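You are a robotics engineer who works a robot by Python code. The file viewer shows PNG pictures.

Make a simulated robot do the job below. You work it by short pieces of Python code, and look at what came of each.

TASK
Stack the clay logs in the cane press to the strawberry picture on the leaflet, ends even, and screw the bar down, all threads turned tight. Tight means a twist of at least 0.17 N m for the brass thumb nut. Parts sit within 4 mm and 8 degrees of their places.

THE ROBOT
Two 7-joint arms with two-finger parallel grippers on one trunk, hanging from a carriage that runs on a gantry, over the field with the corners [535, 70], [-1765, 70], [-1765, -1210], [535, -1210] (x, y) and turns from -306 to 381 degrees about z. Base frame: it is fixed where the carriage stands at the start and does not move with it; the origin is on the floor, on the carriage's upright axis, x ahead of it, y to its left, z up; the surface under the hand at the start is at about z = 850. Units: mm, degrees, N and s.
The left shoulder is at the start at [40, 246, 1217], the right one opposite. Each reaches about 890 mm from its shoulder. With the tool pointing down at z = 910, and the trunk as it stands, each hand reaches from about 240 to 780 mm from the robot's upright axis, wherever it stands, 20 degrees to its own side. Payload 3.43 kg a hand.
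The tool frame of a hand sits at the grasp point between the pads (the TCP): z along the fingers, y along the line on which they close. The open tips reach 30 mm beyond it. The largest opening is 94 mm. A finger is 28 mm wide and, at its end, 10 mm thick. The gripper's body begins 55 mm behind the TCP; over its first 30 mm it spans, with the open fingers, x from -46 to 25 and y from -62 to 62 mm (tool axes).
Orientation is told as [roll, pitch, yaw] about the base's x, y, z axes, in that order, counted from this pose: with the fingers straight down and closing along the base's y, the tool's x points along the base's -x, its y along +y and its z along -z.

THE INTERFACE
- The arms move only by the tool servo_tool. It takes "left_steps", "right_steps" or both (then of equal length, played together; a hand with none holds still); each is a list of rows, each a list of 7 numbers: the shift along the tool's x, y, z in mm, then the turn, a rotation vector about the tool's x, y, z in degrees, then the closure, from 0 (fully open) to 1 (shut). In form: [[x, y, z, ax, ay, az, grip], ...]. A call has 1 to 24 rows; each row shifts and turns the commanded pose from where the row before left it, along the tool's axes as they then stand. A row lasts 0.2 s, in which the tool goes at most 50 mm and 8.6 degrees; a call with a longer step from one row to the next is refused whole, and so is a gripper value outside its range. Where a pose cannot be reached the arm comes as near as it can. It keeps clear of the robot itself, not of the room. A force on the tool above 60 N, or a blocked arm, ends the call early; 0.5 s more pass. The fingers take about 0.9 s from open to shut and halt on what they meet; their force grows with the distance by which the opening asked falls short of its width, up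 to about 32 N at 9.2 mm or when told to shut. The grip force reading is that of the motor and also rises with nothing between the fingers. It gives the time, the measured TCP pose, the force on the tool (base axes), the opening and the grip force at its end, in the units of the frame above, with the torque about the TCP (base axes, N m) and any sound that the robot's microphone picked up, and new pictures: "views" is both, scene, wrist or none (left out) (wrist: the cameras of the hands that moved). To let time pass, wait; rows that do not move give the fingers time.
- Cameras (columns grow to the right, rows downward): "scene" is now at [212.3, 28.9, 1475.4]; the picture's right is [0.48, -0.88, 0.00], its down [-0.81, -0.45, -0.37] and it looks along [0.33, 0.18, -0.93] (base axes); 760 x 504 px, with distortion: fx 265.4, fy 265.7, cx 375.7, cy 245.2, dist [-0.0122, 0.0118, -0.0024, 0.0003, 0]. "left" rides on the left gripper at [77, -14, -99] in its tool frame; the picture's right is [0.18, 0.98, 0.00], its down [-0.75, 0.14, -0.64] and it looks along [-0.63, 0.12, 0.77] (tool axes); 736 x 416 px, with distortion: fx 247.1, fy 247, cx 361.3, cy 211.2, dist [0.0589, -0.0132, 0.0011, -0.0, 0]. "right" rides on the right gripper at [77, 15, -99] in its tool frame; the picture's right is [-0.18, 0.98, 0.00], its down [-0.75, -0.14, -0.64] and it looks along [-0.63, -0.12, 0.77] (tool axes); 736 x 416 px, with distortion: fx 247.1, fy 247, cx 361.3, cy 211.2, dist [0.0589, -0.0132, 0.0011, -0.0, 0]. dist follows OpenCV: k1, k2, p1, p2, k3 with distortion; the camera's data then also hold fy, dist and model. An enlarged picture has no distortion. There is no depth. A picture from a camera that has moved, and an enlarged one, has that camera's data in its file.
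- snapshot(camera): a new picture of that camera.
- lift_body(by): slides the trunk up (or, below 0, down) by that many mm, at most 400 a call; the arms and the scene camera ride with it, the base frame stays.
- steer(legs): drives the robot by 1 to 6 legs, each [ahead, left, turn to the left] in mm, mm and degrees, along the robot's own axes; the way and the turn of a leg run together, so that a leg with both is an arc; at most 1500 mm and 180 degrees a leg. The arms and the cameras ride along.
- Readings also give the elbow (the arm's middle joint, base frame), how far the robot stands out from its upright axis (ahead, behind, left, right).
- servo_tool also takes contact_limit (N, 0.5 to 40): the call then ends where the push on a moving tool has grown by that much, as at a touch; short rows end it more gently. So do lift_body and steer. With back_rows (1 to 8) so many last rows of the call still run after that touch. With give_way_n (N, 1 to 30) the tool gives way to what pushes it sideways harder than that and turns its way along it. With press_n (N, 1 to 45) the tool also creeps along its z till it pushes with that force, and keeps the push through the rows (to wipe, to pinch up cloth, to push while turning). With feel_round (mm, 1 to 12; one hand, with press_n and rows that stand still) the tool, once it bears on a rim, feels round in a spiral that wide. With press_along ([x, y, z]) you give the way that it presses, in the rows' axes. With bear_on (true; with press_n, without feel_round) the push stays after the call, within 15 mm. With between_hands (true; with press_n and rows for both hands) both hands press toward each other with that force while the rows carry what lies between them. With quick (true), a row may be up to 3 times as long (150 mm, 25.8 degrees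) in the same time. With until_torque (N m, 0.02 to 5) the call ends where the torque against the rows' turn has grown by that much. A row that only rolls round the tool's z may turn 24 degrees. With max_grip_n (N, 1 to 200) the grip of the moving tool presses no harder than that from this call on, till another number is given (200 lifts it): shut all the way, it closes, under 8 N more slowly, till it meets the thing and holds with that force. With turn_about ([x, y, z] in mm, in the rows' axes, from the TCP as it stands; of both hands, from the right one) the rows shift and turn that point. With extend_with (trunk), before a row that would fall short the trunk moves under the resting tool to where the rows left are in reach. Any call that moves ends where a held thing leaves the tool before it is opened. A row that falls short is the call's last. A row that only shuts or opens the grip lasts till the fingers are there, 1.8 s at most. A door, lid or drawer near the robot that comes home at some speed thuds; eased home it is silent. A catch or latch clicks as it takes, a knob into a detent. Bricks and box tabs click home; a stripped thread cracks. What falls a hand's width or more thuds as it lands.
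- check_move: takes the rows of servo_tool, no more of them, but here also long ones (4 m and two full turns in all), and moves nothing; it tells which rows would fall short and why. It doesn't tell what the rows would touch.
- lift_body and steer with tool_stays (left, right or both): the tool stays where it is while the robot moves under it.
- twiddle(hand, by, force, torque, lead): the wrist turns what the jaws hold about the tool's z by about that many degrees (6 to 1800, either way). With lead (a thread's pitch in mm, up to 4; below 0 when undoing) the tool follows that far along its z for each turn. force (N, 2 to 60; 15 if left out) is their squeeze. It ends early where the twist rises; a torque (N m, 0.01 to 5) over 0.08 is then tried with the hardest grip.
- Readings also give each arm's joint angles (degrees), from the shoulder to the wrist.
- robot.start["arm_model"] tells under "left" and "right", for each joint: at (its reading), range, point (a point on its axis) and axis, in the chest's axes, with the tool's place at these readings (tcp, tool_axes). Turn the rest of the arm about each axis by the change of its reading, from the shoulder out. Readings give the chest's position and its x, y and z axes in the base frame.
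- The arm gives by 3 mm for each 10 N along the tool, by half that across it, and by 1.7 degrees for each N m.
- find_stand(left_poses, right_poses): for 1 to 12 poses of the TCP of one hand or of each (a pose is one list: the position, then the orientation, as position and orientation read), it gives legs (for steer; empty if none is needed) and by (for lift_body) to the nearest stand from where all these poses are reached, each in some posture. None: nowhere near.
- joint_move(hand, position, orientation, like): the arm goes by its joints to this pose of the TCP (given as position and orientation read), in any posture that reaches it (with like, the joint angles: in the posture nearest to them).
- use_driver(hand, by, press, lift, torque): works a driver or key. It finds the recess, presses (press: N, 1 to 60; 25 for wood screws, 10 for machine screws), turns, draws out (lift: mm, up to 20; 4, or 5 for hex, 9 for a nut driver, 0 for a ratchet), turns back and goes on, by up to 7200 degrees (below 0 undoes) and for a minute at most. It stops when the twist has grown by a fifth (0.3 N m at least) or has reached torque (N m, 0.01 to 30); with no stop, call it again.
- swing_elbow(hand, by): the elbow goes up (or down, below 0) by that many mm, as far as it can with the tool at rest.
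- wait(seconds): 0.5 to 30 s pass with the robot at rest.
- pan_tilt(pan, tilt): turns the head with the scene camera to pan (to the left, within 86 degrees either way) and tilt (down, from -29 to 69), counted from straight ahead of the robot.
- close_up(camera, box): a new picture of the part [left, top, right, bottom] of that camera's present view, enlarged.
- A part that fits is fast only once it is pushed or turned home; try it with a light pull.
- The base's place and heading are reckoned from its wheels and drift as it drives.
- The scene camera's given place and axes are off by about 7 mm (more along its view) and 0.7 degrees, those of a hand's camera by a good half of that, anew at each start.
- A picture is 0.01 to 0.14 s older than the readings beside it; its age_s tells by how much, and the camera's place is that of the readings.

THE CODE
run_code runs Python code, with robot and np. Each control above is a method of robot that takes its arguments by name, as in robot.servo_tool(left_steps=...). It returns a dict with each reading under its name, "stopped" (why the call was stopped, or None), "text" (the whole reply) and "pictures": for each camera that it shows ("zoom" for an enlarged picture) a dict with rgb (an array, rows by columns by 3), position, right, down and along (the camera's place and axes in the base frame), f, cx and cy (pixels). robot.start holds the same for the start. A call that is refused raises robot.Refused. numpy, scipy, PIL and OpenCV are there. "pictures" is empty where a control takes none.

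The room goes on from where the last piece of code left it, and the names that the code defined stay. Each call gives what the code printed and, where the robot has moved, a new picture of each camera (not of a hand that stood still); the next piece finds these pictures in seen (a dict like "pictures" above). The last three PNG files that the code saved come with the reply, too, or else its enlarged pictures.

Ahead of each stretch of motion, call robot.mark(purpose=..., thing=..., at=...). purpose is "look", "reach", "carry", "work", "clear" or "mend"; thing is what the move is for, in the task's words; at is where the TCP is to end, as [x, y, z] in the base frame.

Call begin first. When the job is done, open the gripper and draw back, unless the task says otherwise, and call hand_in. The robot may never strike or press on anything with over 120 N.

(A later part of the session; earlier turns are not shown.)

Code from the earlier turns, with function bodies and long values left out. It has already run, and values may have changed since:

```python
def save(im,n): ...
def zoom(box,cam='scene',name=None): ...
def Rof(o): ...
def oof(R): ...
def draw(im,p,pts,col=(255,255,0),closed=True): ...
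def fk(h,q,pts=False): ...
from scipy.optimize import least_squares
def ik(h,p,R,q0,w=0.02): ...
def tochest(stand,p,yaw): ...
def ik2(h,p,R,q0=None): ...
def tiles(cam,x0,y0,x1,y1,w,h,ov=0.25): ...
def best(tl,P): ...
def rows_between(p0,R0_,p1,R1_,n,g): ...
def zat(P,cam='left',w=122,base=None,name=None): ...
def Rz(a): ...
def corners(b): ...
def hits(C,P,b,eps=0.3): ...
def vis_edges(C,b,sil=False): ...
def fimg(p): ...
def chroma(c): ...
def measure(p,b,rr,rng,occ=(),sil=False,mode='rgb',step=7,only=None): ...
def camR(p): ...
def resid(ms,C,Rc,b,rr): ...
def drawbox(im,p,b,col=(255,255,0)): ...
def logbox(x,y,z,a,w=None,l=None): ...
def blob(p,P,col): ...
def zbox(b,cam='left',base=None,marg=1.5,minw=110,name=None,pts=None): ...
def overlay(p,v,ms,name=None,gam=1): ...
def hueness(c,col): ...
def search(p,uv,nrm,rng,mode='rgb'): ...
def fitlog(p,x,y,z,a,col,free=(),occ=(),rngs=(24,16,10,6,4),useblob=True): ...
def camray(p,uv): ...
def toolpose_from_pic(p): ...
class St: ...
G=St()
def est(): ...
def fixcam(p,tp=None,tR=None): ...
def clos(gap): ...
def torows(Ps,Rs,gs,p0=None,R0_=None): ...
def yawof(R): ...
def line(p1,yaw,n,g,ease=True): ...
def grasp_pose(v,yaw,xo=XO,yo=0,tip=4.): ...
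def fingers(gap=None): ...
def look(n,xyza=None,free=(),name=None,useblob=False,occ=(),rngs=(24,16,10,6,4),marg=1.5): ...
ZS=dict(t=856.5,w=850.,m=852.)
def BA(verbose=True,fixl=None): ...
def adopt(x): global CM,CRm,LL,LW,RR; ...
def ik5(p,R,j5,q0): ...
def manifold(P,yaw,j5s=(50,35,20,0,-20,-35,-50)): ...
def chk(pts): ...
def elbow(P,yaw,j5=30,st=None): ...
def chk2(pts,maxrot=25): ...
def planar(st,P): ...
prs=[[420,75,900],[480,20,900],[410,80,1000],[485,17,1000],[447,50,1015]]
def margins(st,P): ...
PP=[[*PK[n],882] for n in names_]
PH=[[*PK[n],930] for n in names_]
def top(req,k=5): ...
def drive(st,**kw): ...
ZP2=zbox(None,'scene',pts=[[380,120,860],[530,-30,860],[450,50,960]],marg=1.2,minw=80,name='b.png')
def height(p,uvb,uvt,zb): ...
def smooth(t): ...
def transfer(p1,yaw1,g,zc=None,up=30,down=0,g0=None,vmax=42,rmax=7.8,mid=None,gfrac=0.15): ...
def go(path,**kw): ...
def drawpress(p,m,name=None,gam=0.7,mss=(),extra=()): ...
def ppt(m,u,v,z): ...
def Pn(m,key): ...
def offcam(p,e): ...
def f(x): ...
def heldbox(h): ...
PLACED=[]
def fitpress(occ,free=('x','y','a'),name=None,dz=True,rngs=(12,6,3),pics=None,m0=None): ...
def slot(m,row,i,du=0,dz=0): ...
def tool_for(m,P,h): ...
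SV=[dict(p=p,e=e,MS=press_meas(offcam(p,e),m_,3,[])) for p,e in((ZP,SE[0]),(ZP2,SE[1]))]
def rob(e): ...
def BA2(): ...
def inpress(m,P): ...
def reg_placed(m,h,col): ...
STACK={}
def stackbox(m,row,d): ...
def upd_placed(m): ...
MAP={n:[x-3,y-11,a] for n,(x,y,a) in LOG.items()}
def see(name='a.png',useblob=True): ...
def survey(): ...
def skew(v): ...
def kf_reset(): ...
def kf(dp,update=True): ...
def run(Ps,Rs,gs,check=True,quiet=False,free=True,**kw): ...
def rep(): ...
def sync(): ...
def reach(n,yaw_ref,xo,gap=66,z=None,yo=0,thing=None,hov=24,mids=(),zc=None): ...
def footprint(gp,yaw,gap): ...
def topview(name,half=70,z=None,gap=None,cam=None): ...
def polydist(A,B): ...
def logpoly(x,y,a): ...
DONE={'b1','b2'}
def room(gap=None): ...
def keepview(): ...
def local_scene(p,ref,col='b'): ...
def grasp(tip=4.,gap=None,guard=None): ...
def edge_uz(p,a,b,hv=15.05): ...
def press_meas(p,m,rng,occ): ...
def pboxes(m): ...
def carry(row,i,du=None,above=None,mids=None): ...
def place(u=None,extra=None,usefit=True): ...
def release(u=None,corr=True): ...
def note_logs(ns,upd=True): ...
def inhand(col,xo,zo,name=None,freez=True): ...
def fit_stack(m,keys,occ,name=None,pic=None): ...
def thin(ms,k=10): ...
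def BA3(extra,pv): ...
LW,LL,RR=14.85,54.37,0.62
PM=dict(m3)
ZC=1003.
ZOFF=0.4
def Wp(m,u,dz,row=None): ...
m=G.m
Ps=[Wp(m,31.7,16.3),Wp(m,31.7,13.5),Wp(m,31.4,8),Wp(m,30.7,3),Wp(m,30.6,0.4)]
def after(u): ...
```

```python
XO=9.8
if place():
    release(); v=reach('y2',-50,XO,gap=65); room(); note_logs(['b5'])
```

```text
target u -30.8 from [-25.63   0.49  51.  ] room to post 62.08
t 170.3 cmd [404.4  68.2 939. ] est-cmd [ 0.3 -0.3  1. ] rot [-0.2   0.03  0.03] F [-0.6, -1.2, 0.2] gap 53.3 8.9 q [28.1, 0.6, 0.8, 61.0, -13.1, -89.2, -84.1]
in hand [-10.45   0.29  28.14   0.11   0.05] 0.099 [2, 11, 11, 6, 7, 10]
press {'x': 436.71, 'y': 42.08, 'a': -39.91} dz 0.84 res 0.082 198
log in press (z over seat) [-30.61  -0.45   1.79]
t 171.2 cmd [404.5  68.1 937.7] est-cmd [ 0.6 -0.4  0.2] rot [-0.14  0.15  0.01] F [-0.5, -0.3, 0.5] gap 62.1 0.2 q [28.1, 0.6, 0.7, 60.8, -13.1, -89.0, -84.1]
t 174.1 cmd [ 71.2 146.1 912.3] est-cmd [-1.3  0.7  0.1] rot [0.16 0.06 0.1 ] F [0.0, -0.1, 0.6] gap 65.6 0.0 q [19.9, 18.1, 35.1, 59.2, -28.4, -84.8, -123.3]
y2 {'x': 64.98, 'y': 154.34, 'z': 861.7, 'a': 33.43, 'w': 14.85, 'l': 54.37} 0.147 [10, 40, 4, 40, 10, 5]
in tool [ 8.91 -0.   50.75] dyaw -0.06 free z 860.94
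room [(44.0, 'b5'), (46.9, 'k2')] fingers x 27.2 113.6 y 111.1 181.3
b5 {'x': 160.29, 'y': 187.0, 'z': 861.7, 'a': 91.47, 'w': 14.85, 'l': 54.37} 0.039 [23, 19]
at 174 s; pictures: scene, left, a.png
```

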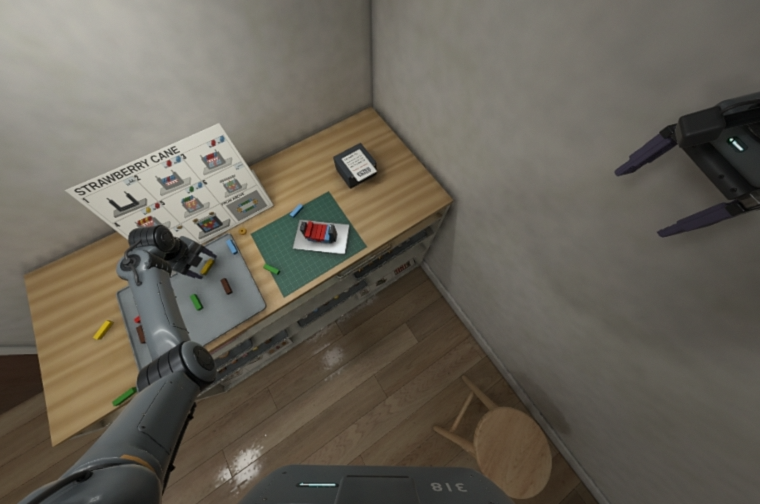

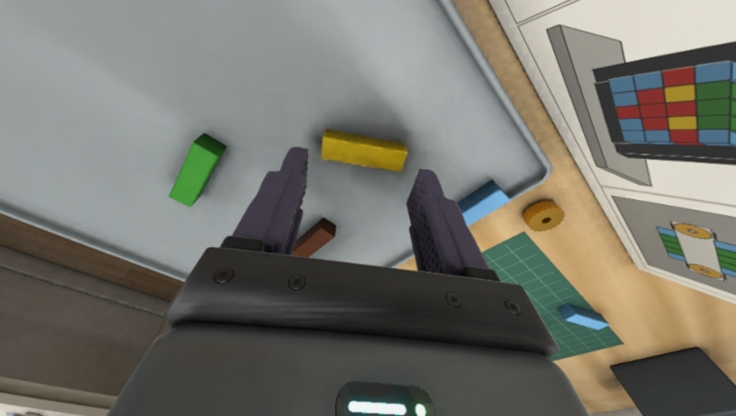

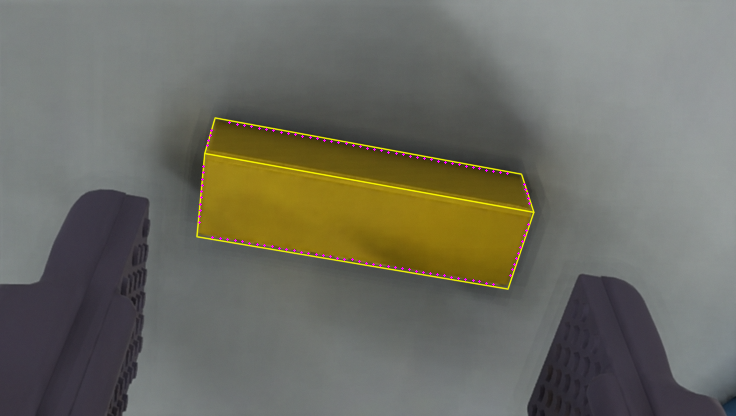

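```python
if grasp(tip=3.2): carry(2,1); keepview()
```

```text
t 176.4 cmd [ 71.3 145.6 887.4] est-cmd [-1.2  0.1  0.4] rot [0.14 0.06 0.18] F [0.1, -0.7, 1.0] gap 53.5 9.6 q [20.1, 19.5, 32.6, 53.8, -27.0, -80.1, -123.3]
in hand [ 9.93  0.08 26.67 -0.23 -0.57] 0.107 [40, 15, 15, 8, 40, 8]
t 179.5 cmd [434.8  43.8 955.4] est-cmd [-0.3 -1.8  1.4] rot [0.02 0.22 0.01] F [0.9, 0.0, -0.8] gap 53.3 8.8 q [27.2, -1.6, -2.3, 64.9, -14.2, -92.3, -79.3]
in hand [ 9.96  0.08 26.67 -0.16 -0.34] 0.084 [40, 15, 15, 8, 40, 8]
press {'x': 436.69, 'y': 42.61, 'a': -40.05} dz 0.81 res 0.051 245
  log (2, 0) r u,v,a [-30.68  -1.13   0.04] was [-30.61  -0.45   0.  ] [40] [26, 8, 25, 10]
held log in press [-11.25  -1.9   56.78] yaw err 0.03
at 179 s; pictures: scene, left, h.png, a.png, b.png
```

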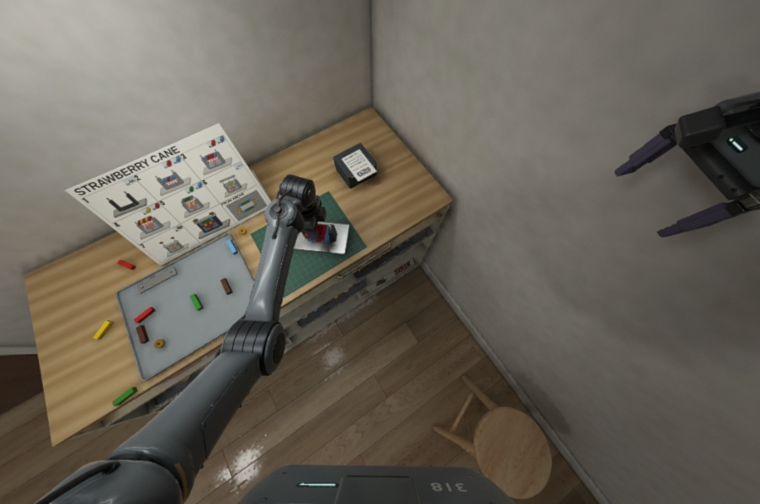

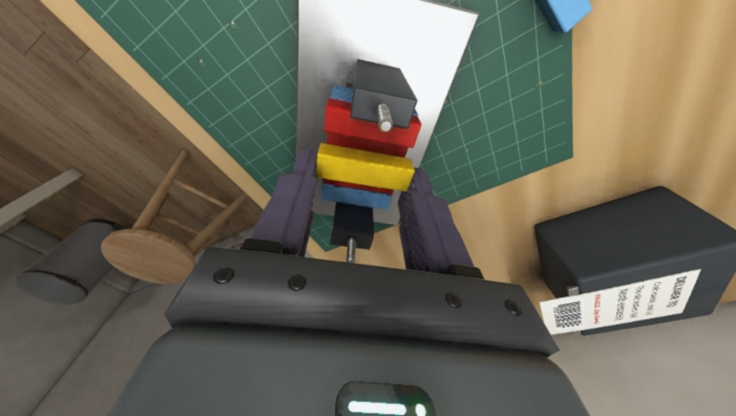

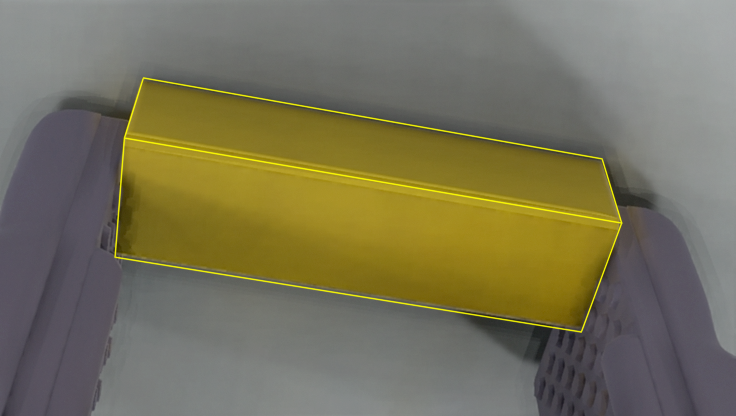

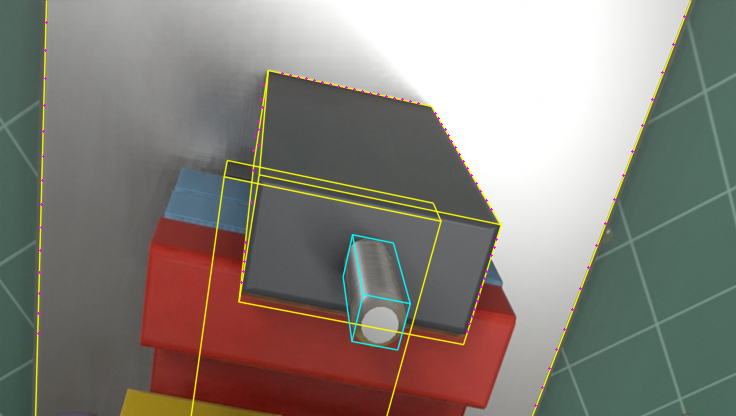

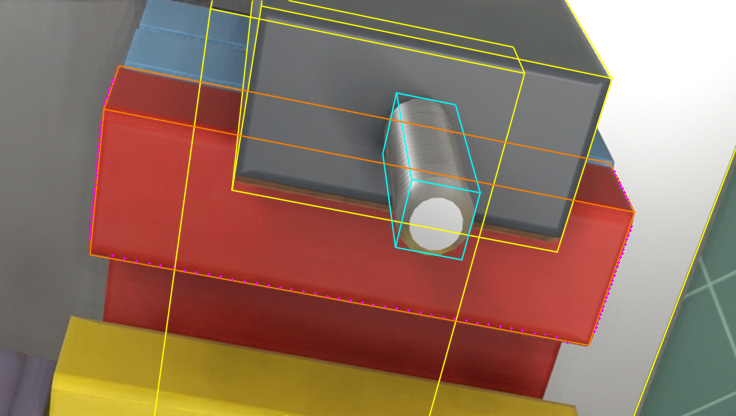

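```python
def snug(push=0.35):
    k=(G.row,G.i-1); lo=G.fs[k][0]+LW; u=max(lo-push,-31.3+G.i*14.9); return dict(u=u,extra=lo+1.3-u)
V0=-0.3
if place(**snug()):
    release(); v=reach('r3',100,XO,gap=65,mids=[[200,60,965]]); room(); topview('b.png')
```

```text
target u -16.18 from [-11.25  -1.68  56.78] room to post 47.46
t 180.7 cmd [431.9  47.2 937.2] est-cmd [-0.1 -0.5  0.6] rot [0.02 0.17 0.01] F [0.3, -0.3, -0.3] gap 53.3 8.7 q [27.9, -0.9, -2.6, 60.9, -14.1, -88.9, -79.4]
in hand [10.02  0.11 26.67 -0.05 -0.12] 0.031 [40, 15, 15, 1]
press {'x': 436.32, 'y': 43.07, 'a': -40.1} dz -0.56 res 0.043 239
log in press (z over seat) [-15.95   0.11   0.71]
t 181.8 cmd [431.8  47.1 936.7] est-cmd [-0.3  0.4  1. ] rot [-0.06  0.11 -0.03] F [0.3, -0.3, -0.5] gap 62.4 0.1 q [28.0, -0.9, -2.4, 60.8, -14.2, -88.8, -79.5]
t 186.7 cmd [-157.2  121.7  912.3] est-cmd [1.7 1.  2.2] rot [ 0.17 -0.2  -0.03] F [0.8, 0.9, 0.5] gap 65.5 0.1 q [22.3, 27.4, 55.4, 46.8, 24.3, -80.5, -38.5]
r3 {'x': -154.12, 'y': 110.84, 'z': 861.7, 'a': 11.79, 'w': 14.85, 'l': 54.37} 0.06 [5, 40, 10, 40, 4, 11]
in tool [11.95  1.14 52.79] dyaw 0.45 free z 861.83
room [(12.2, 'k1'), (53.9, 'y1')] fingers x -200.6 -111.7 y 98.0 142.8
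at 187 s; pictures: scene, left, a.png, b.png
```

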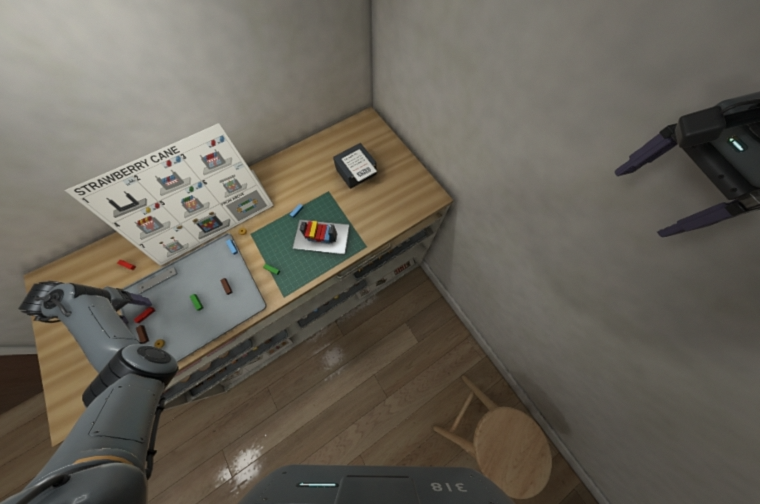

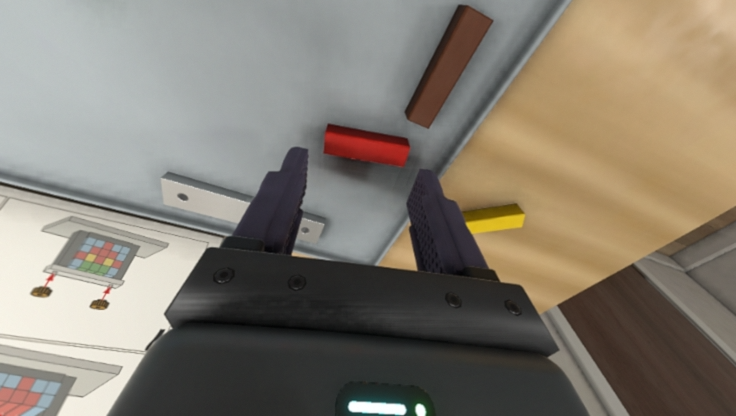

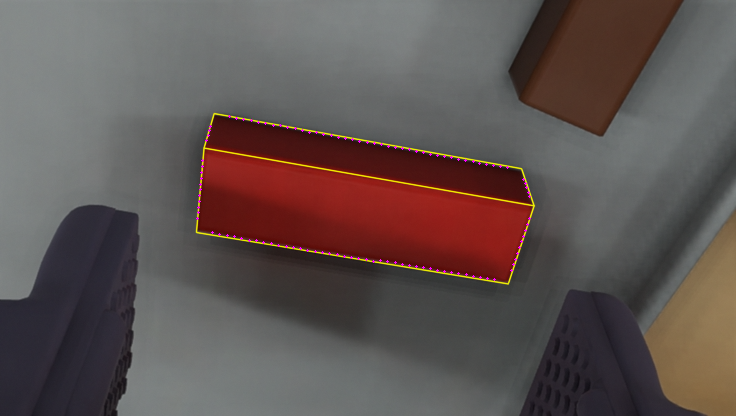

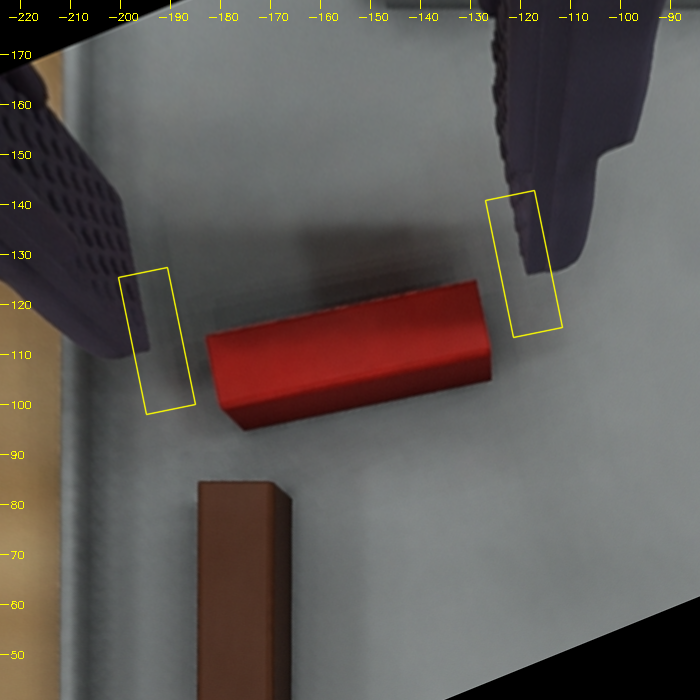

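```python
BARV=[dict(tp=G.ep.copy(),tR=G.eR.copy(),pics=[zoom([150,155,270,223],'left'),zoom([250,190,360,252],'left')])]
note_logs(['y1'])
if grasp(tip=3.5): carry(2,2,mids=[[200,60,968]]); keepview()
```

```text
y1 {'x': -281.27, 'y': 133.45, 'z': 856.7, 'a': 34.38, 'w': 14.85, 'l': 54.37} 0.01 [29, 27]
t 189.0 cmd [-157.3  119.9  886.4] est-cmd [-0.3 -0.3 -1.1] rot [ 0.09 -0.2   0.01] F [-0.2, 0.0, -0.3] gap 53.6 8.4 q [23.7, 28.5, 57.3, 39.8, 21.9, -74.6, -37.1]
in hand [ 8.9   0.04 24.11  0.2  -0.17] 0.055 [40, 12, 13, 8, 40, 8]
t 193.9 cmd [445.6  34.7 952.9] est-cmd [ 0.6  1.6 -0.6] rot [ 0.17 -0.01  0.24] F [-0.2, 0.1, -0.8] gap 53.4 8.0 q [27.7, -2.1, -3.6, 63.4, -14.5, -91.1, -77.5]
in hand [ 9.07  0.02 24.11  0.36 -0.11] 0.04 [40, 13, 15, 8, 4, 9]
press {'x': 436.69, 'y': 42.41, 'a': -40.01} dz -0.0 res 0.035 259
  log (2, 0) r u,v,a [-30.52  -1.25  -0.08] was [-30.68  -1.13   0.04] [40] [21, 5, 20, 6]
  log (2, 1) y u,v,a [-15.58   0.69   0.08] was [-15.95   0.11   0.  ] [40] [18, 17, 1]
held log in press [ 2.11  1.46 55.5 ] yaw err 0.22
at 194 s; pictures: scene, left, h.png, a.png, b.png
```

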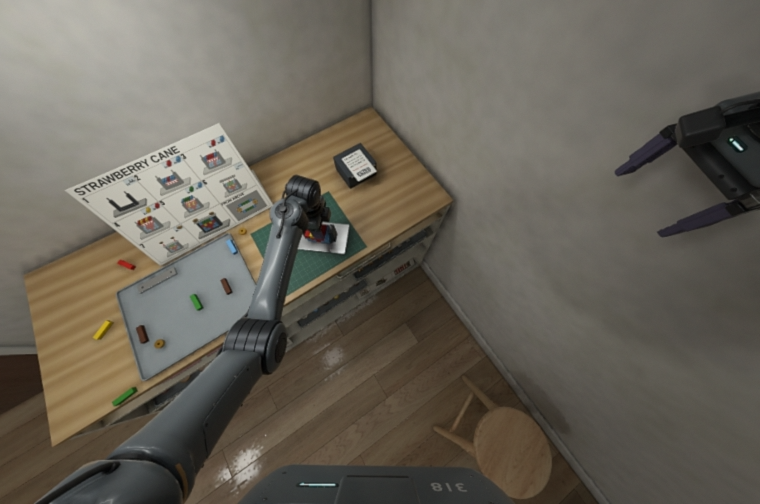

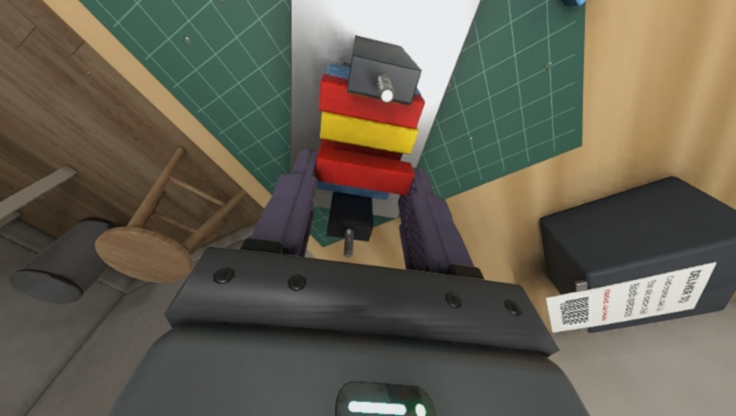

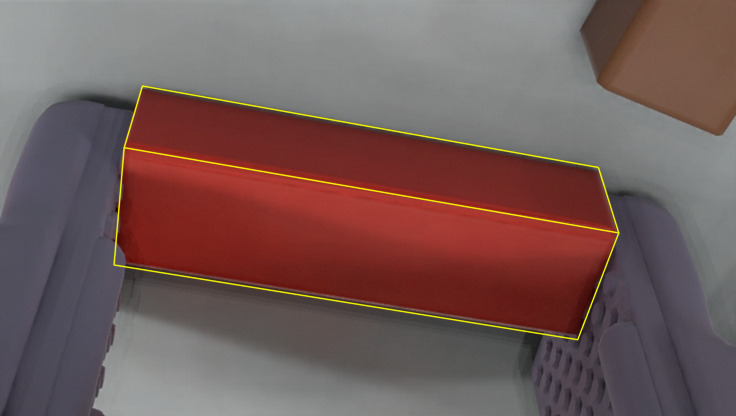

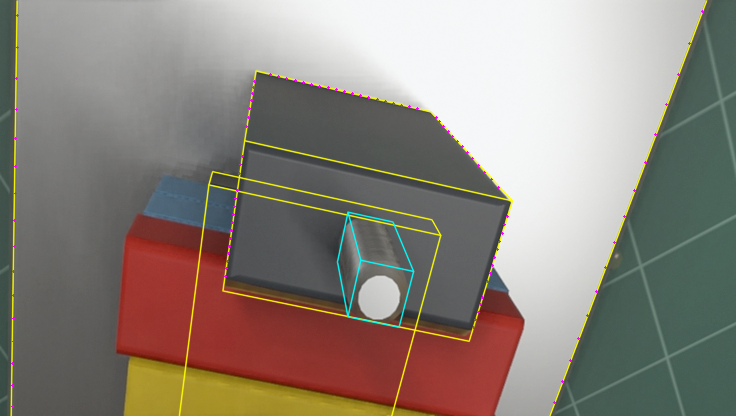

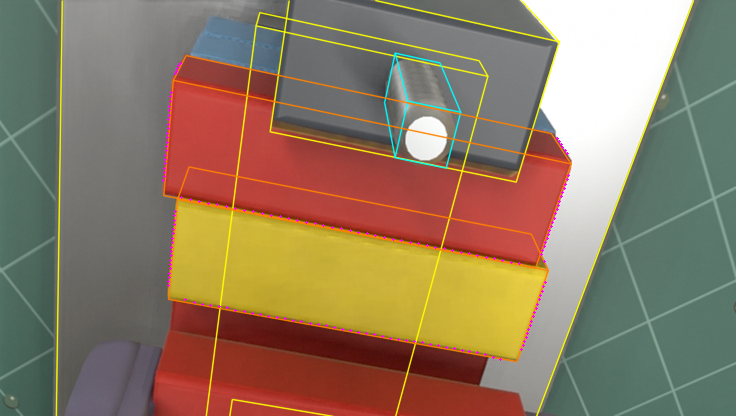

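```python
V0=-0.2
cand=[]
for hd in range(40,80,3):
  for sx in range(160,340,10):
    for sy in range(-420,-260,10):
        st=(sx,sy,hd,1451); mp=margins(st,prs).min()
        if mp<3: continue
        cand.append((st,mp,np.minimum(margins(st,PP),margins(st,PH))))
top(['r1','y1','g1','b5','b8','g3','bar','n2'],6)
if place(**snug(0.6)): release()
```

```text
(180, -400, 40, 1451) 4.8 4.5 bad [('b1', -9), ('b2', -15), ('b3', 1), ('b4', 1), ('r5', -18), ('r6', -11), ('r7', -8), ('g2', -7), ('n1', -7)]
(190, -400, 40, 1451) 4.4 4.5 bad [('b1', -9), ('b2', -16), ('b3', 0), ('b4', -1), ('r5', -17), ('r6', -10), ('r7', -12), ('g2', -7), ('n1', -5)]
(200, -390, 43, 1451) 4.4 5.0 bad [('b1', -9), ('b2', -15), ('b3', 1), ('b4', 1), ('r5', -17), ('r6', -10), ('r7', -9), ('g2', -7), ('n1', -6)]
(210, -380, 46, 1451) 4.4 4.9 bad [('b1', -9), ('b2', -14), ('r5', -18), ('r6', -11), ('r7', -6), ('g2', -7), ('n1', -6)]
(220, -370, 49, 1451) 4.4 4.6 bad [('b1', -9), ('b2', -13), ('r5', -18), ('r6', -11), ('r7', -3), ('g2', -6), ('n1', -6)]
(180, -390, 40, 1451) 4.6 4.3 bad [('b1', -11), ('b2', -16), ('b3', 1), ('b4', 2), ('r5', -20), ('r6', -12), ('r7', -6), ('g2', -9), ('n1', -8)]
target u -1.33 from [ 2.11  1.74 55.5 ] room to post 32.61
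t 195.1 cmd [442.   35.9 935.2] est-cmd [-0.4 -0.   0.5] rot [ 0.1  -0.01 -0.  ] F [0.6, -1.0, -0.3] gap 53.4 8.6 q [27.4, -1.5, -3.9, 61.2, -14.7, -88.5, -77.7]
in hand [ 9.12  0.01 24.11  0.27 -0.05] 0.066 [3, 13, 15, 8]
press {'x': 436.51, 'y': 42.39, 'a': -39.85} dz 0.69 res 0.061 233
log in press (z over seat) [-1.04 -1.25  0.73]
t 196.0 cmd [442.6  36.7 934.7] est-cmd [-0.5  0.9  0.5] rot [ 0.11 -0.    0.  ] F [0.1, 0.8, 0.2] gap 62.5 0.0 q [27.7, -1.5, -3.9, 60.7, -14.7, -88.4, -77.7]
at 196 s; pictures: scene, left, a.png
```

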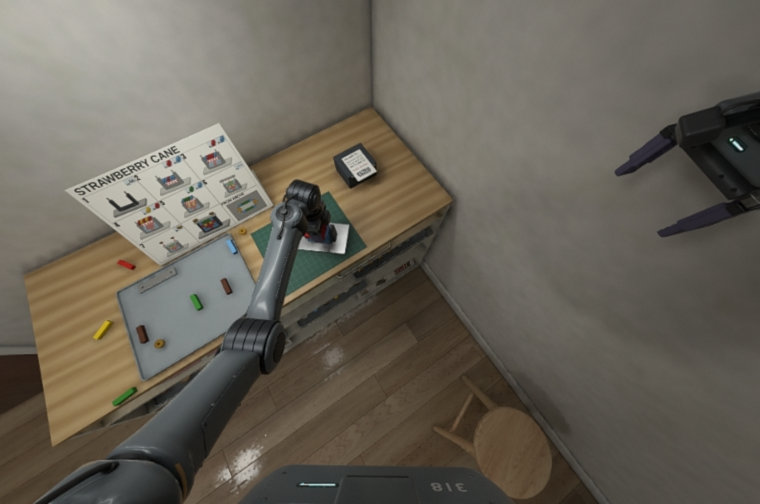

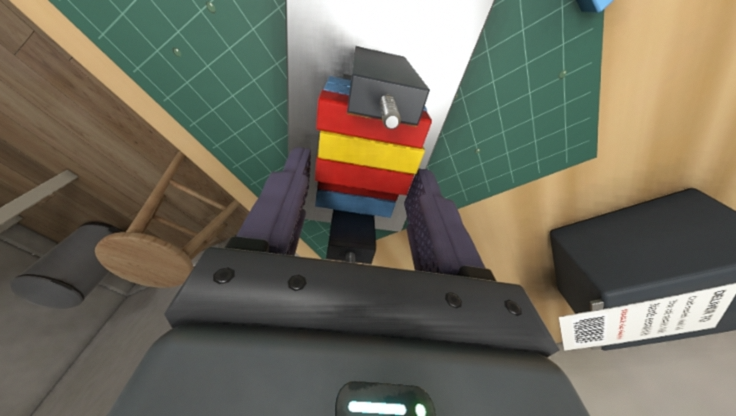

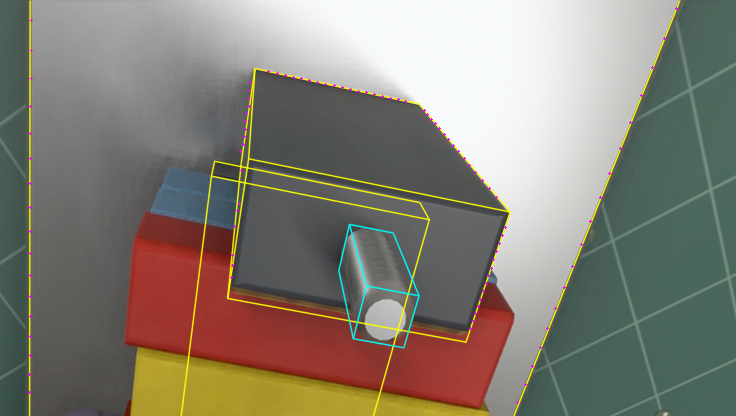

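```python
def predrive(st,P,yaw):
    x,y,hd=G.r['robot x, y, heading']
    rel=Rz(-st[2])@(np.array(P,float)-[st[0],st[1],0]); return Rz(hd)@rel+[x,y,0],yaw+hd-st[2]
def drive(st,**kw):
    x,y,hd=G.r['robot x, y, heading']; c0=np.array(G.r['chest position']); A0=np.array(G.r['chest axes']).T
    d=Rz(-hd)[:2,:2]@np.array([st[0]-x,st[1]-y]); th=np.radians(st[2]-hd)
    v=d if abs(th)<1e-3 else np.linalg.solve(np.array([[np.sin(th),-(1-np.cos(th))],[1-np.cos(th),np.sin(th)]])/th,d)
    G.r=robot.steer(legs=[[float(v[0]),float(v[1]),float(np.degrees(th))]],**kw)
    est(); G.p,G.R=G.ep.copy(),G.eR.copy(); kf_reset(); sync(); print(G.r['stopped'],G.r['robot x, y, heading'],G.r['chest position']); rep()
SB=(220,-375,48)
x,y,a=MAP['y1']=[-277,138.5,34.3]; vv=dict(x=x,y=y,z=ZS['w'],a=a)
for yaw in(a-90,a+90):
    gp=grasp_pose(vv,yaw,XO); hp,yw=predrive(SB,gp+[0,0,62],yaw); sync()
    d=hp[:2]-G.p[:2]; d/=np.linalg.norm(d)
    path=transfer(hp,yw,clos(66),up=ZC-G.p[2],mid=[[*(G.p[:2]+d*95),ZC],[150,-20,965]],g0=G.g)
    Ps,Rs,gs,_=path; idx=list(range(1,len(Ps),2))
    t=robot.check_move(left_steps=torows([Ps[i] for i in idx]+[hp,hp-[0,0,63]],[Rs[i] for i in idx]+[Rs[-1]]*2,[0.3]*(len(idx)+2)))['text']; print(yaw,len(Ps),t)
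    if 'short' not in t: break
G.thing='yellow clay log'; G.tgt=dict(n='y1',xo=XO,yo=0,gap=66,v=vv)
robot.mark(purpose="reach",thing=G.thing,at=[float(t) for t in gp])
go(path); drive(SB)
v=see()
```

```text
-55.7 21 every row is in reach
t 200.7 cmd [-281.5 -117.3  945.3] est-cmd [-0.9 -0.8  1.5] rot [ 0.08 -0.12  0.04] F [-0.1, 0.3, 0.1] gap 66.5 0.0 q [3.1, 15.4, 100.8, 80.4, -48.9, -97.6, -155.7]
None [217.8, -378.6, 48.2] [221.2, -377.9, 1450.8]
t 202.4 cmd [-272.9  129.7  946.1] est-cmd [0. 0. 0.] rot [0. 0. 0.] F [0.7, 0.2, 0.8] gap 66.5 0.0 q [3.1, 15.3, 100.7, 80.4, -48.8, -97.6, -155.7]
y1 {'x': -276.0, 'y': 139.23, 'z': 856.7, 'a': 34.53, 'w': 14.85, 'l': 54.37} 0.107 [11, 40, 4, 40, 11, 4]
in tool [ 9.59  2.6  89.41] dyaw 0.17 free z 855.87
at 202 s; pictures: scene, right, left, a.png
```

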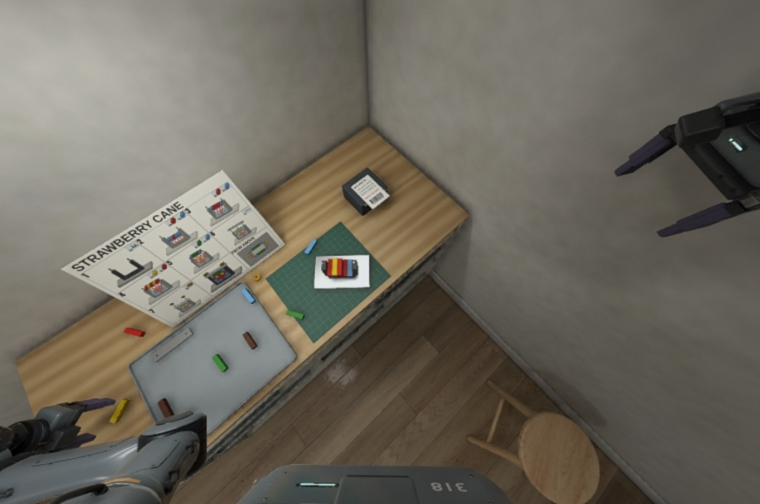

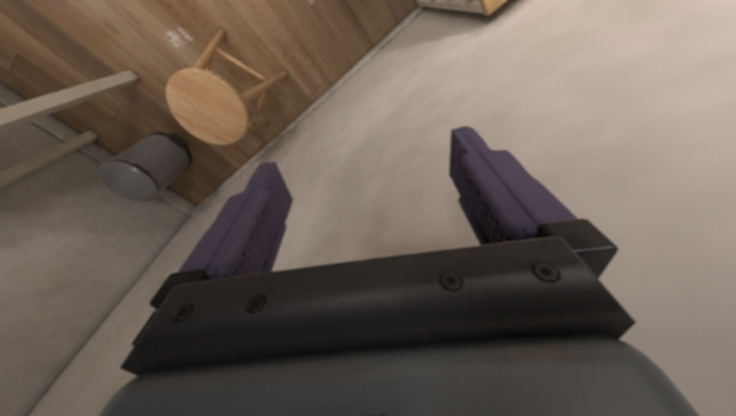

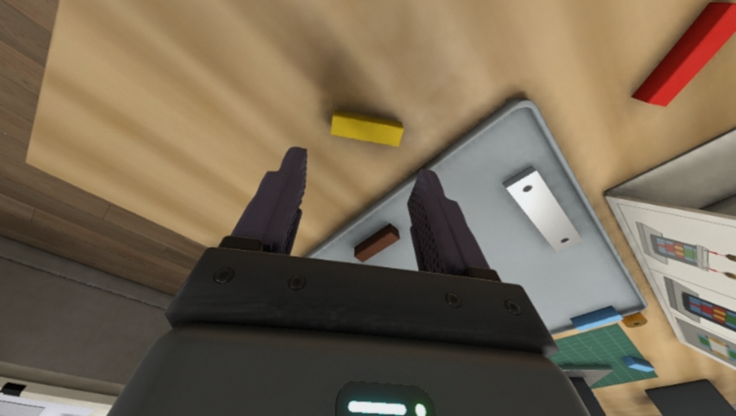

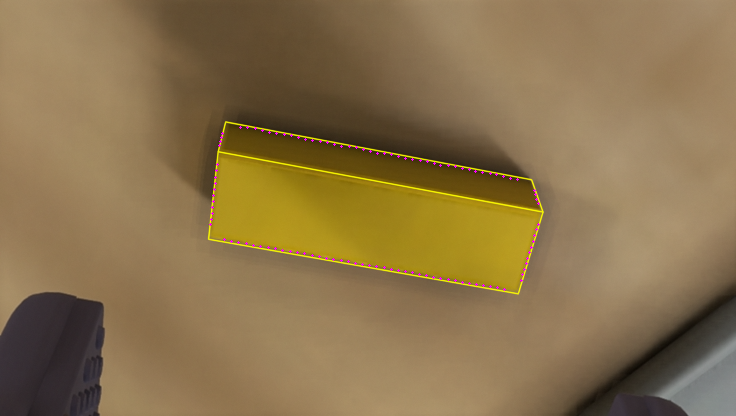

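```python
note_logs(['r1'])
def scene_press(p,m,free_cam=False,e0=None):
    if free_cam:
        e=np.array(e0,float)
        for rng in(14,8,4,3):
            MS=press_meas(offcam(p,e),m,rng,[]); B=pboxes(m)
            def f(e):
                q=offcam(p,e); return np.concatenate([resid(ms,q['position'],camR(q),B[k],0.3) for k,ms in MS.items()]+[e[:3]/20,e[3:]/2])
            e=least_squares(f,e,loss='cauchy',f_scale=0.3).x
        return e
    x=np.array([m['x'],m['y'],m['a']])
    for rng in(14,8,4,3):
        mm={**m,**dict(zip('xya',x))}; MS=press_meas(p,mm,rng,[])
        s=least_squares(lambda x:np.concatenate([resid(ms,p['position'],camR(p),pboxes({**m,**dict(zip('xya',x))})[k],0.3) for k,ms in MS.items()]),x,loss='cauchy',f_scale=0.3); x=s.x
    return x,np.median(np.abs(s.fun))
sv=list(PLACED); PLACED[:]=[]; eA=scene_press(ZP2,PM,True,SV[1]['e']+[0,0,3,0,0,0]); PLACED[:]=sv; print(eA)
ECAM=(camR(ZP2).T@eA[:3],camR(ZP2).T@eA[3:])
def fixscene(p): return offcam(p,np.r_[camR(p)@ECAM[0],camR(p)@ECAM[1]])
def scenecheck(name='b.png'):
    base=fixscene(robot.snapshot(camera='scene')['pictures']['scene']); upd_placed(PM)
    p=fixscene(zbox(None,'scene',base=base,pts=np.r_[corners(pboxes(PM)['plate']),corners(pboxes(PM)['sA']),corners(pboxes(PM)['sB'])],marg=1.15,minw=70))
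    x,e=scene_press(p,PM); print('scene press',x,round(e,3),'model',PM['x'],PM['y'],PM['a']); save(p['rgb'],name); return x
xs=scenecheck()
def grasp(tip=3.5,gap=None,guard=None):
    t=G.tgt; v=t['v']; sync(); ye=G.yaw+(yawof(G.eR)-G.yaw+180)%360-180; yaw=ye+(v['a']-90-ye+90)%180-90
    gp=grasp_pose(v,yaw,t['xo'],t['yo'],tip); P0=G.p.copy(); d=gp-G.ep; d[2]=0.5*d[2]+0.5*(gp[2]-G.p[2])
    assert np.linalg.norm(d[:2])<12 and abs(yaw-G.yaw)<8,(d,yaw-G.yaw)
    ss=np.array([0.18,0.5,0.78,0.94,1]) if d[2]<-40 else np.array([0.3,0.68,0.92,1]) if np.linalg.norm(d[:2])>2.5 else np.array([0.4,0.85,1])
    Ps=[np.r_[P0[:2]+d[:2]*min(1,s/0.38),P0[2]+d[2]*s] for s in ss]; yaw=G.yaw+yaw-ye; R=Rof([0,0,yaw]); g=clos(gap or t['gap'])
    robot.mark(purpose="reach",thing=G.thing,at=[float(a) for a in gp])
    if guard:
        rd=run(Ps,[R]*len(Ps),[g]*len(Ps),contact_limit=guard); G.yaw=yaw
        if rd['stopped']: return False
        run([G.p.copy()],[G.R],[1.0],max_grip_n=10,free=False)
    else: run(Ps+[Ps[-1]],[R]*(len(Ps)+1),[g]*len(Ps)+[1.0],max_grip_n=10,free=False)
    G.yaw=yaw; zo=G.ep[2]-v['z']; G.col=t['n'][0]
    G.h=inhand(G.col,t['xo'],zo,name='h.png')
    assert 51.5<G.r['left_finger_gap']<55.5
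    return True
print(grasp())
```

```text
r1 {'x': -162.34, 'y': 313.91, 'z': 856.7, 'a': 124.23, 'w': 14.85, 'l': 54.37} 0.204 [4, 32, 4, 34, 7]
[-0.89 -0.58  0.52 -0.47  0.79  0.28]
scene press [435.89  41.41 -39.97] 0.106 model 436.6460232343711 42.590468539317904 -40.02976519281651
t 205.0 cmd [-270.4  131.2  882.8] est-cmd [ 0.  -0.5 -0. ] rot [ 0.09 -0.18 -0.15] F [0.2, -0.5, -0.5] gap 53.5 9.4 q [-4.8, 15.9, 92.1, 69.4, -44.2, -83.7, -151.8]
in hand [ 8.44  0.07 26.58 -0.34 -0.3 ] 0.1 [40, 15, 14, 8, 40, 8]
True
at 205 s; pictures: scene, left, b.png, h.png
```

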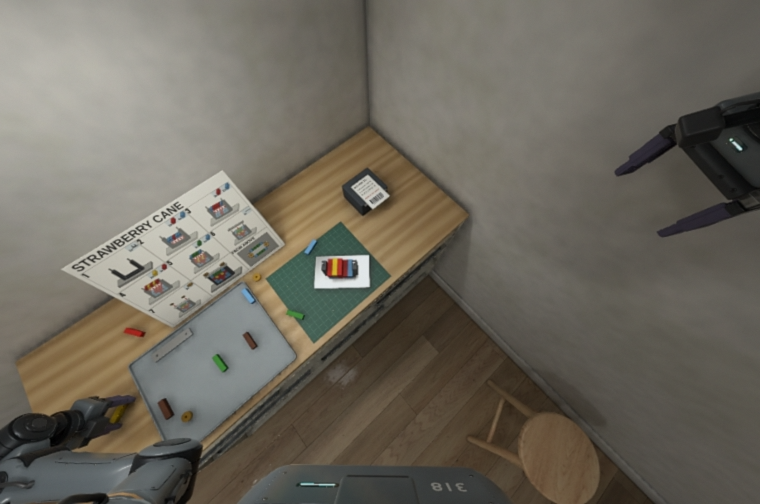

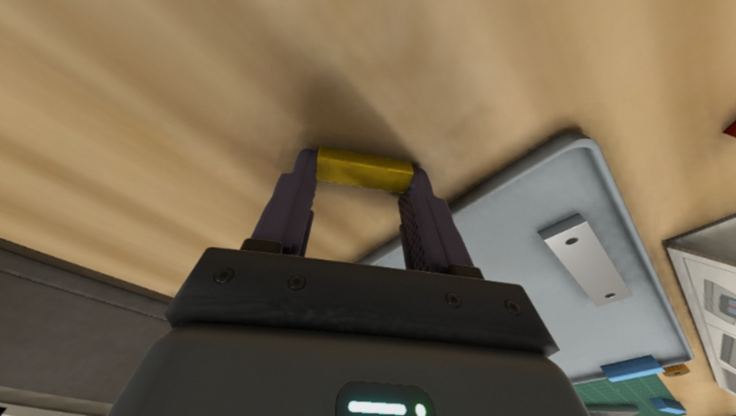

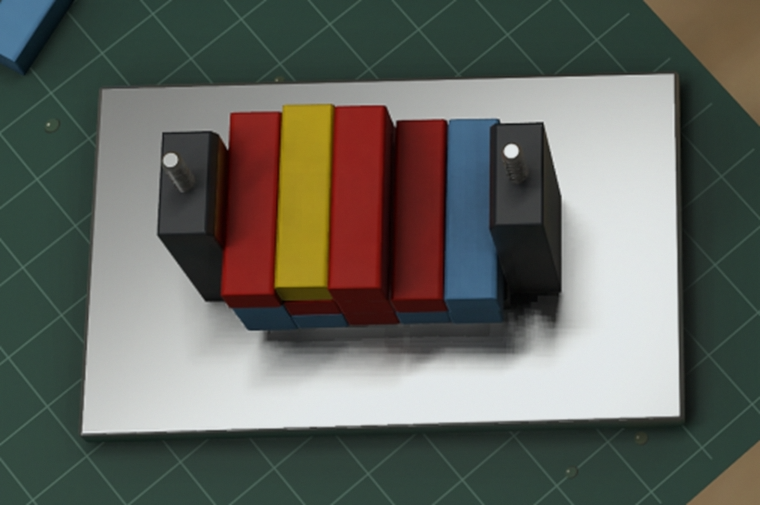

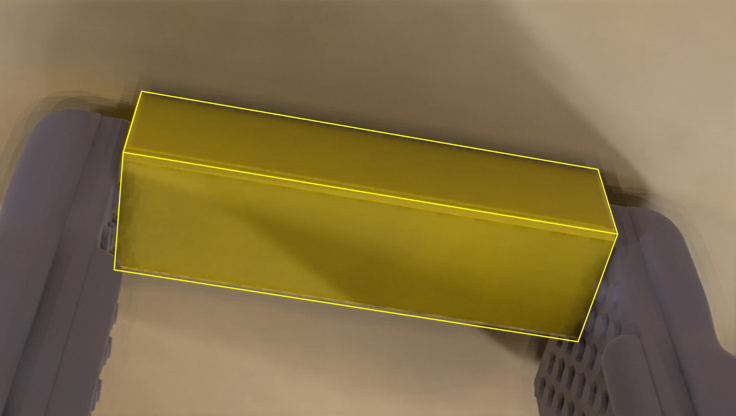

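```python
PM.update(x=436.2,y=42.0)
carry(2,3,mids=[[50,165,950]]); keepview()
```

```text
t 211.3 cmd [456.3  24.7 955.3] est-cmd [-0.   0.4  0.5] rot [-0.1   0.12 -0.11] F [-0.3, -0.2, 0.3] gap 53.4 9.1 q [71.4, 19.2, -104.7, 81.7, -66.9, -14.3, 63.5]
in hand [ 8.47  0.06 26.58 -0.24 -0.1 ] 0.068 [40, 15, 15, 8, 40, 8]
press {'x': 435.65, 'y': 42.57, 'a': -40.03} dz -0.27 res 0.059 229
  log (2, 0) r u,v,a [-30.57  -1.3   -0.42] was [-30.52  -1.25  -0.08] [40] [17, 2, 16, 4]
  log (2, 1) y u,v,a [-15.58   0.59  -0.  ] was [-15.58   0.69   0.08] [] [15, 14]
  log (2, 2) r u,v,a [-0.7  -0.19 -0.39] was [-1.04 -0.2   0.  ] [40] [13, 12]
held log in press [18.55 -0.06 56.94] yaw err -0.12
at 211 s; pictures: scene, left, a.png, b.png
```

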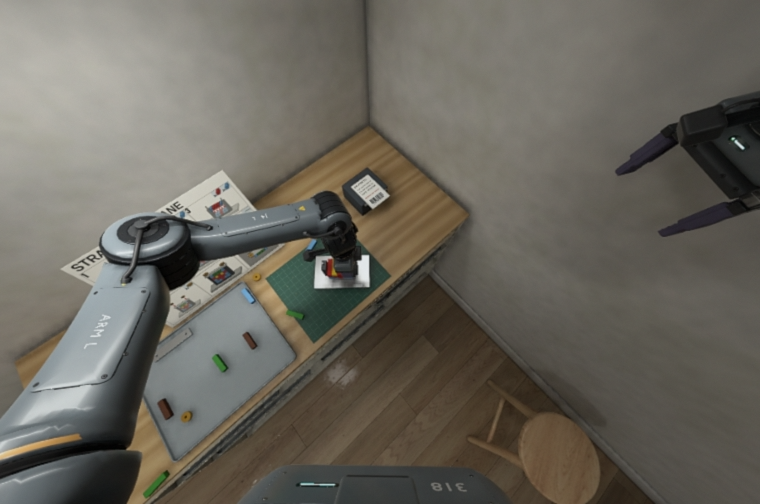

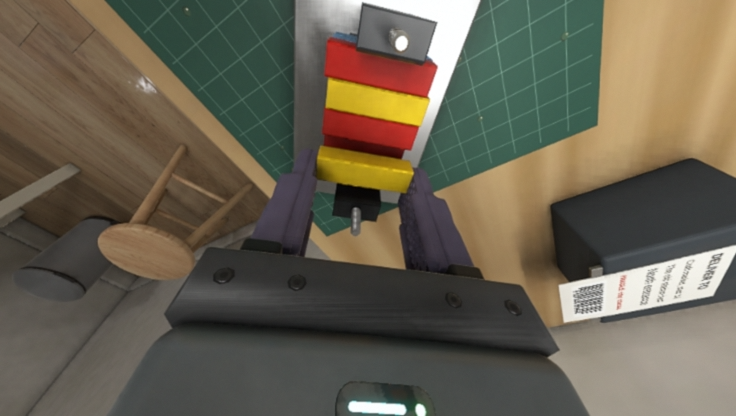

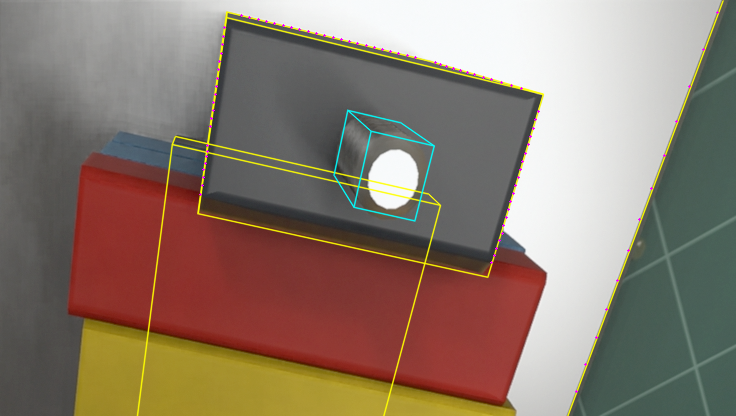

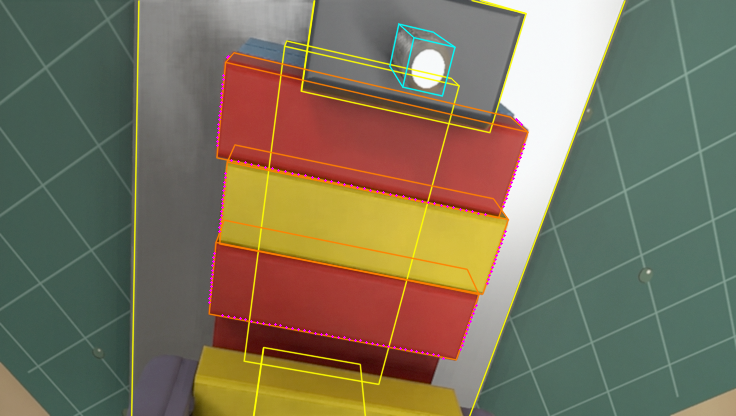

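```python
PM.update(x=435.9,y=42.4)
if place(**snug(0.6)):
    release()
    v=reach('r1',34,XO,gap=66,mids=[[60,150,975],[-130,215,955]]); room()
```

```text
target u 13.55 from [18.55  0.18 56.94] room to post 17.73
t 212.5 cmd [452.4  27.8 936.9] est-cmd [ 0.4 -0.1  1.3] rot [-0.1   0.07 -0.28] F [1.8, -0.9, -0.3] gap 53.4 9.1 q [69.8, 19.2, -105.5, 79.8, -64.8, -14.8, 61.5]
in hand [ 8.6   0.05 26.58 -0.28  0.03] 0.072 [40, 15, 15, 4]
press {'x': 436.19, 'y': 42.88, 'a': -40.0} dz 0.56 res 0.063 235
log in press (z over seat) [13.9  -0.77  1.15]
t 213.5 cmd [452.9  28.1 936.4] est-cmd [ 0.1 -0.1 -0.7] rot [-0.01  0.12  0.01] F [0.7, 0.2, 0.1] gap 62.3 0.0 q [69.5, 19.1, -105.4, 79.4, -64.6, -14.9, 61.4]
t 218.8 cmd [-154.2  319.4  907.3] est-cmd [ 0.1 -2.6 -0.6] rot [-0.02 -0.01  0.11] F [0.3, 0.4, 0.3] gap 66.5 0.0 q [54.7, 73.4, -115.2, 49.7, -33.7, 25.1, 68.5]
r1 {'x': -162.41, 'y': 312.95, 'z': 856.7, 'a': 124.64, 'w': 14.85, 'l': 54.37} 0.1 [10, 40, 4, 40, 10, 5]
in tool [ 9.02  1.51 49.96] dyaw 0.3 free z 856.41
room [(190.6, 'k1'), (225.4, 'g2')] fingers x -190.3 -118.4 y 275.2 361.9
at 219 s; pictures: scene, left, a.png
```

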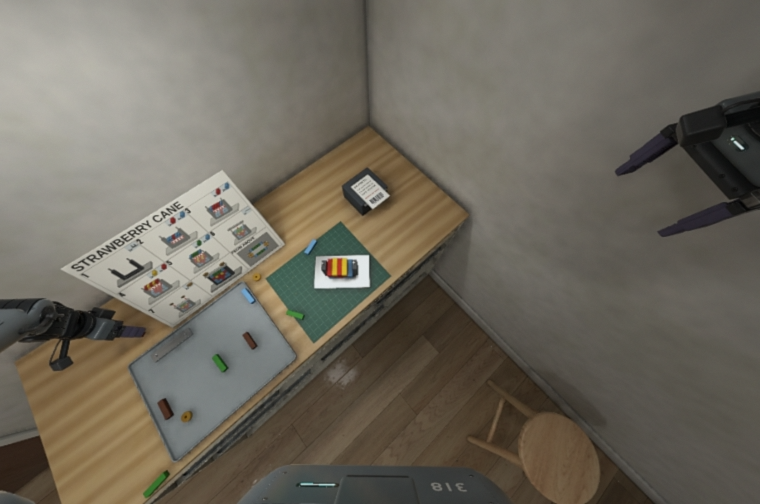

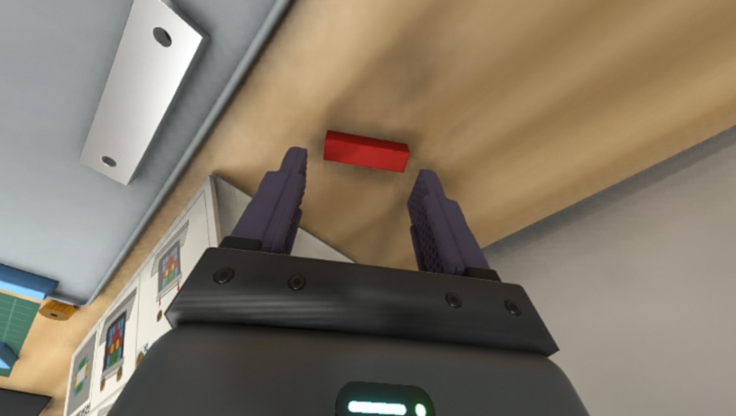

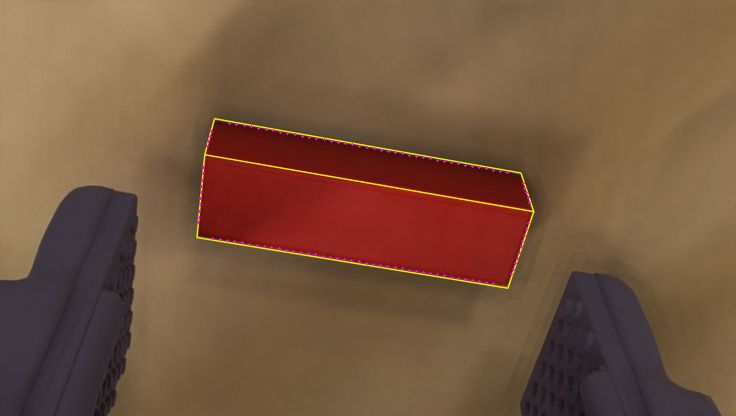

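```python
BARV.append(dict(tp=G.ep.copy(),tR=G.eR.copy(),pics=[zoom([60,0,250,107],'left'),zoom([40,100,200,190],'left')]))
if grasp(): carry(2,4,mids=[[-135,215,950],[60,150,975]]); keepview()
```

```text
t 221.2 cmd [-154.6  319.9  882.9] est-cmd [-0.7 -0.5  0.8] rot [-0.07  0.06 -0.25] F [-0.6, -0.2, -0.5] gap 53.5 8.9 q [49.6, 68.5, -114.7, 42.6, -30.1, 28.5, 70.6]
in hand [10.01  0.08 26.91 -0.56 -0.75] 0.112 [40, 14, 15, 8, 40, 8]
t 225.8 cmd [463.8  18.6 958.2] est-cmd [-0.  -0.   0.7] rot [0.37 0.02 0.04] F [0.5, 0.1, -0.4] gap 53.3 8.4 q [71.3, 18.1, -104.1, 81.5, -67.6, -15.0, 64.6]
in hand [10.04  0.08 26.91 -0.46 -0.51] 0.053 [40, 15, 15, 8, 40, 8]
press {'x': 435.74, 'y': 42.95, 'a': -40.25} dz 0.78 res 0.096 163
  log (2, 0) r u,v,a [-30.09  -1.07   0.27] was [-30.57  -1.3   -0.42] [40] [14, 14, 3]
  log (2, 1) y u,v,a [-15.52   0.89   0.5 ] was [-15.58   0.59  -0.  ] [30] [12, 12, 1]
  log (2, 2) r u,v,a [-0.7   0.21  0.  ] was [-0.7  -0.19 -0.39] [] [11, 10]
  log (2, 3) y u,v,a [14.63  0.15  0.26] was [13.9 -0.2  0. ] [37] [9, 9]
held log in press [27.01 -0.36 58.56] yaw err 0.27
at 226 s; pictures: scene, left, h.png, a.png, b.png
```

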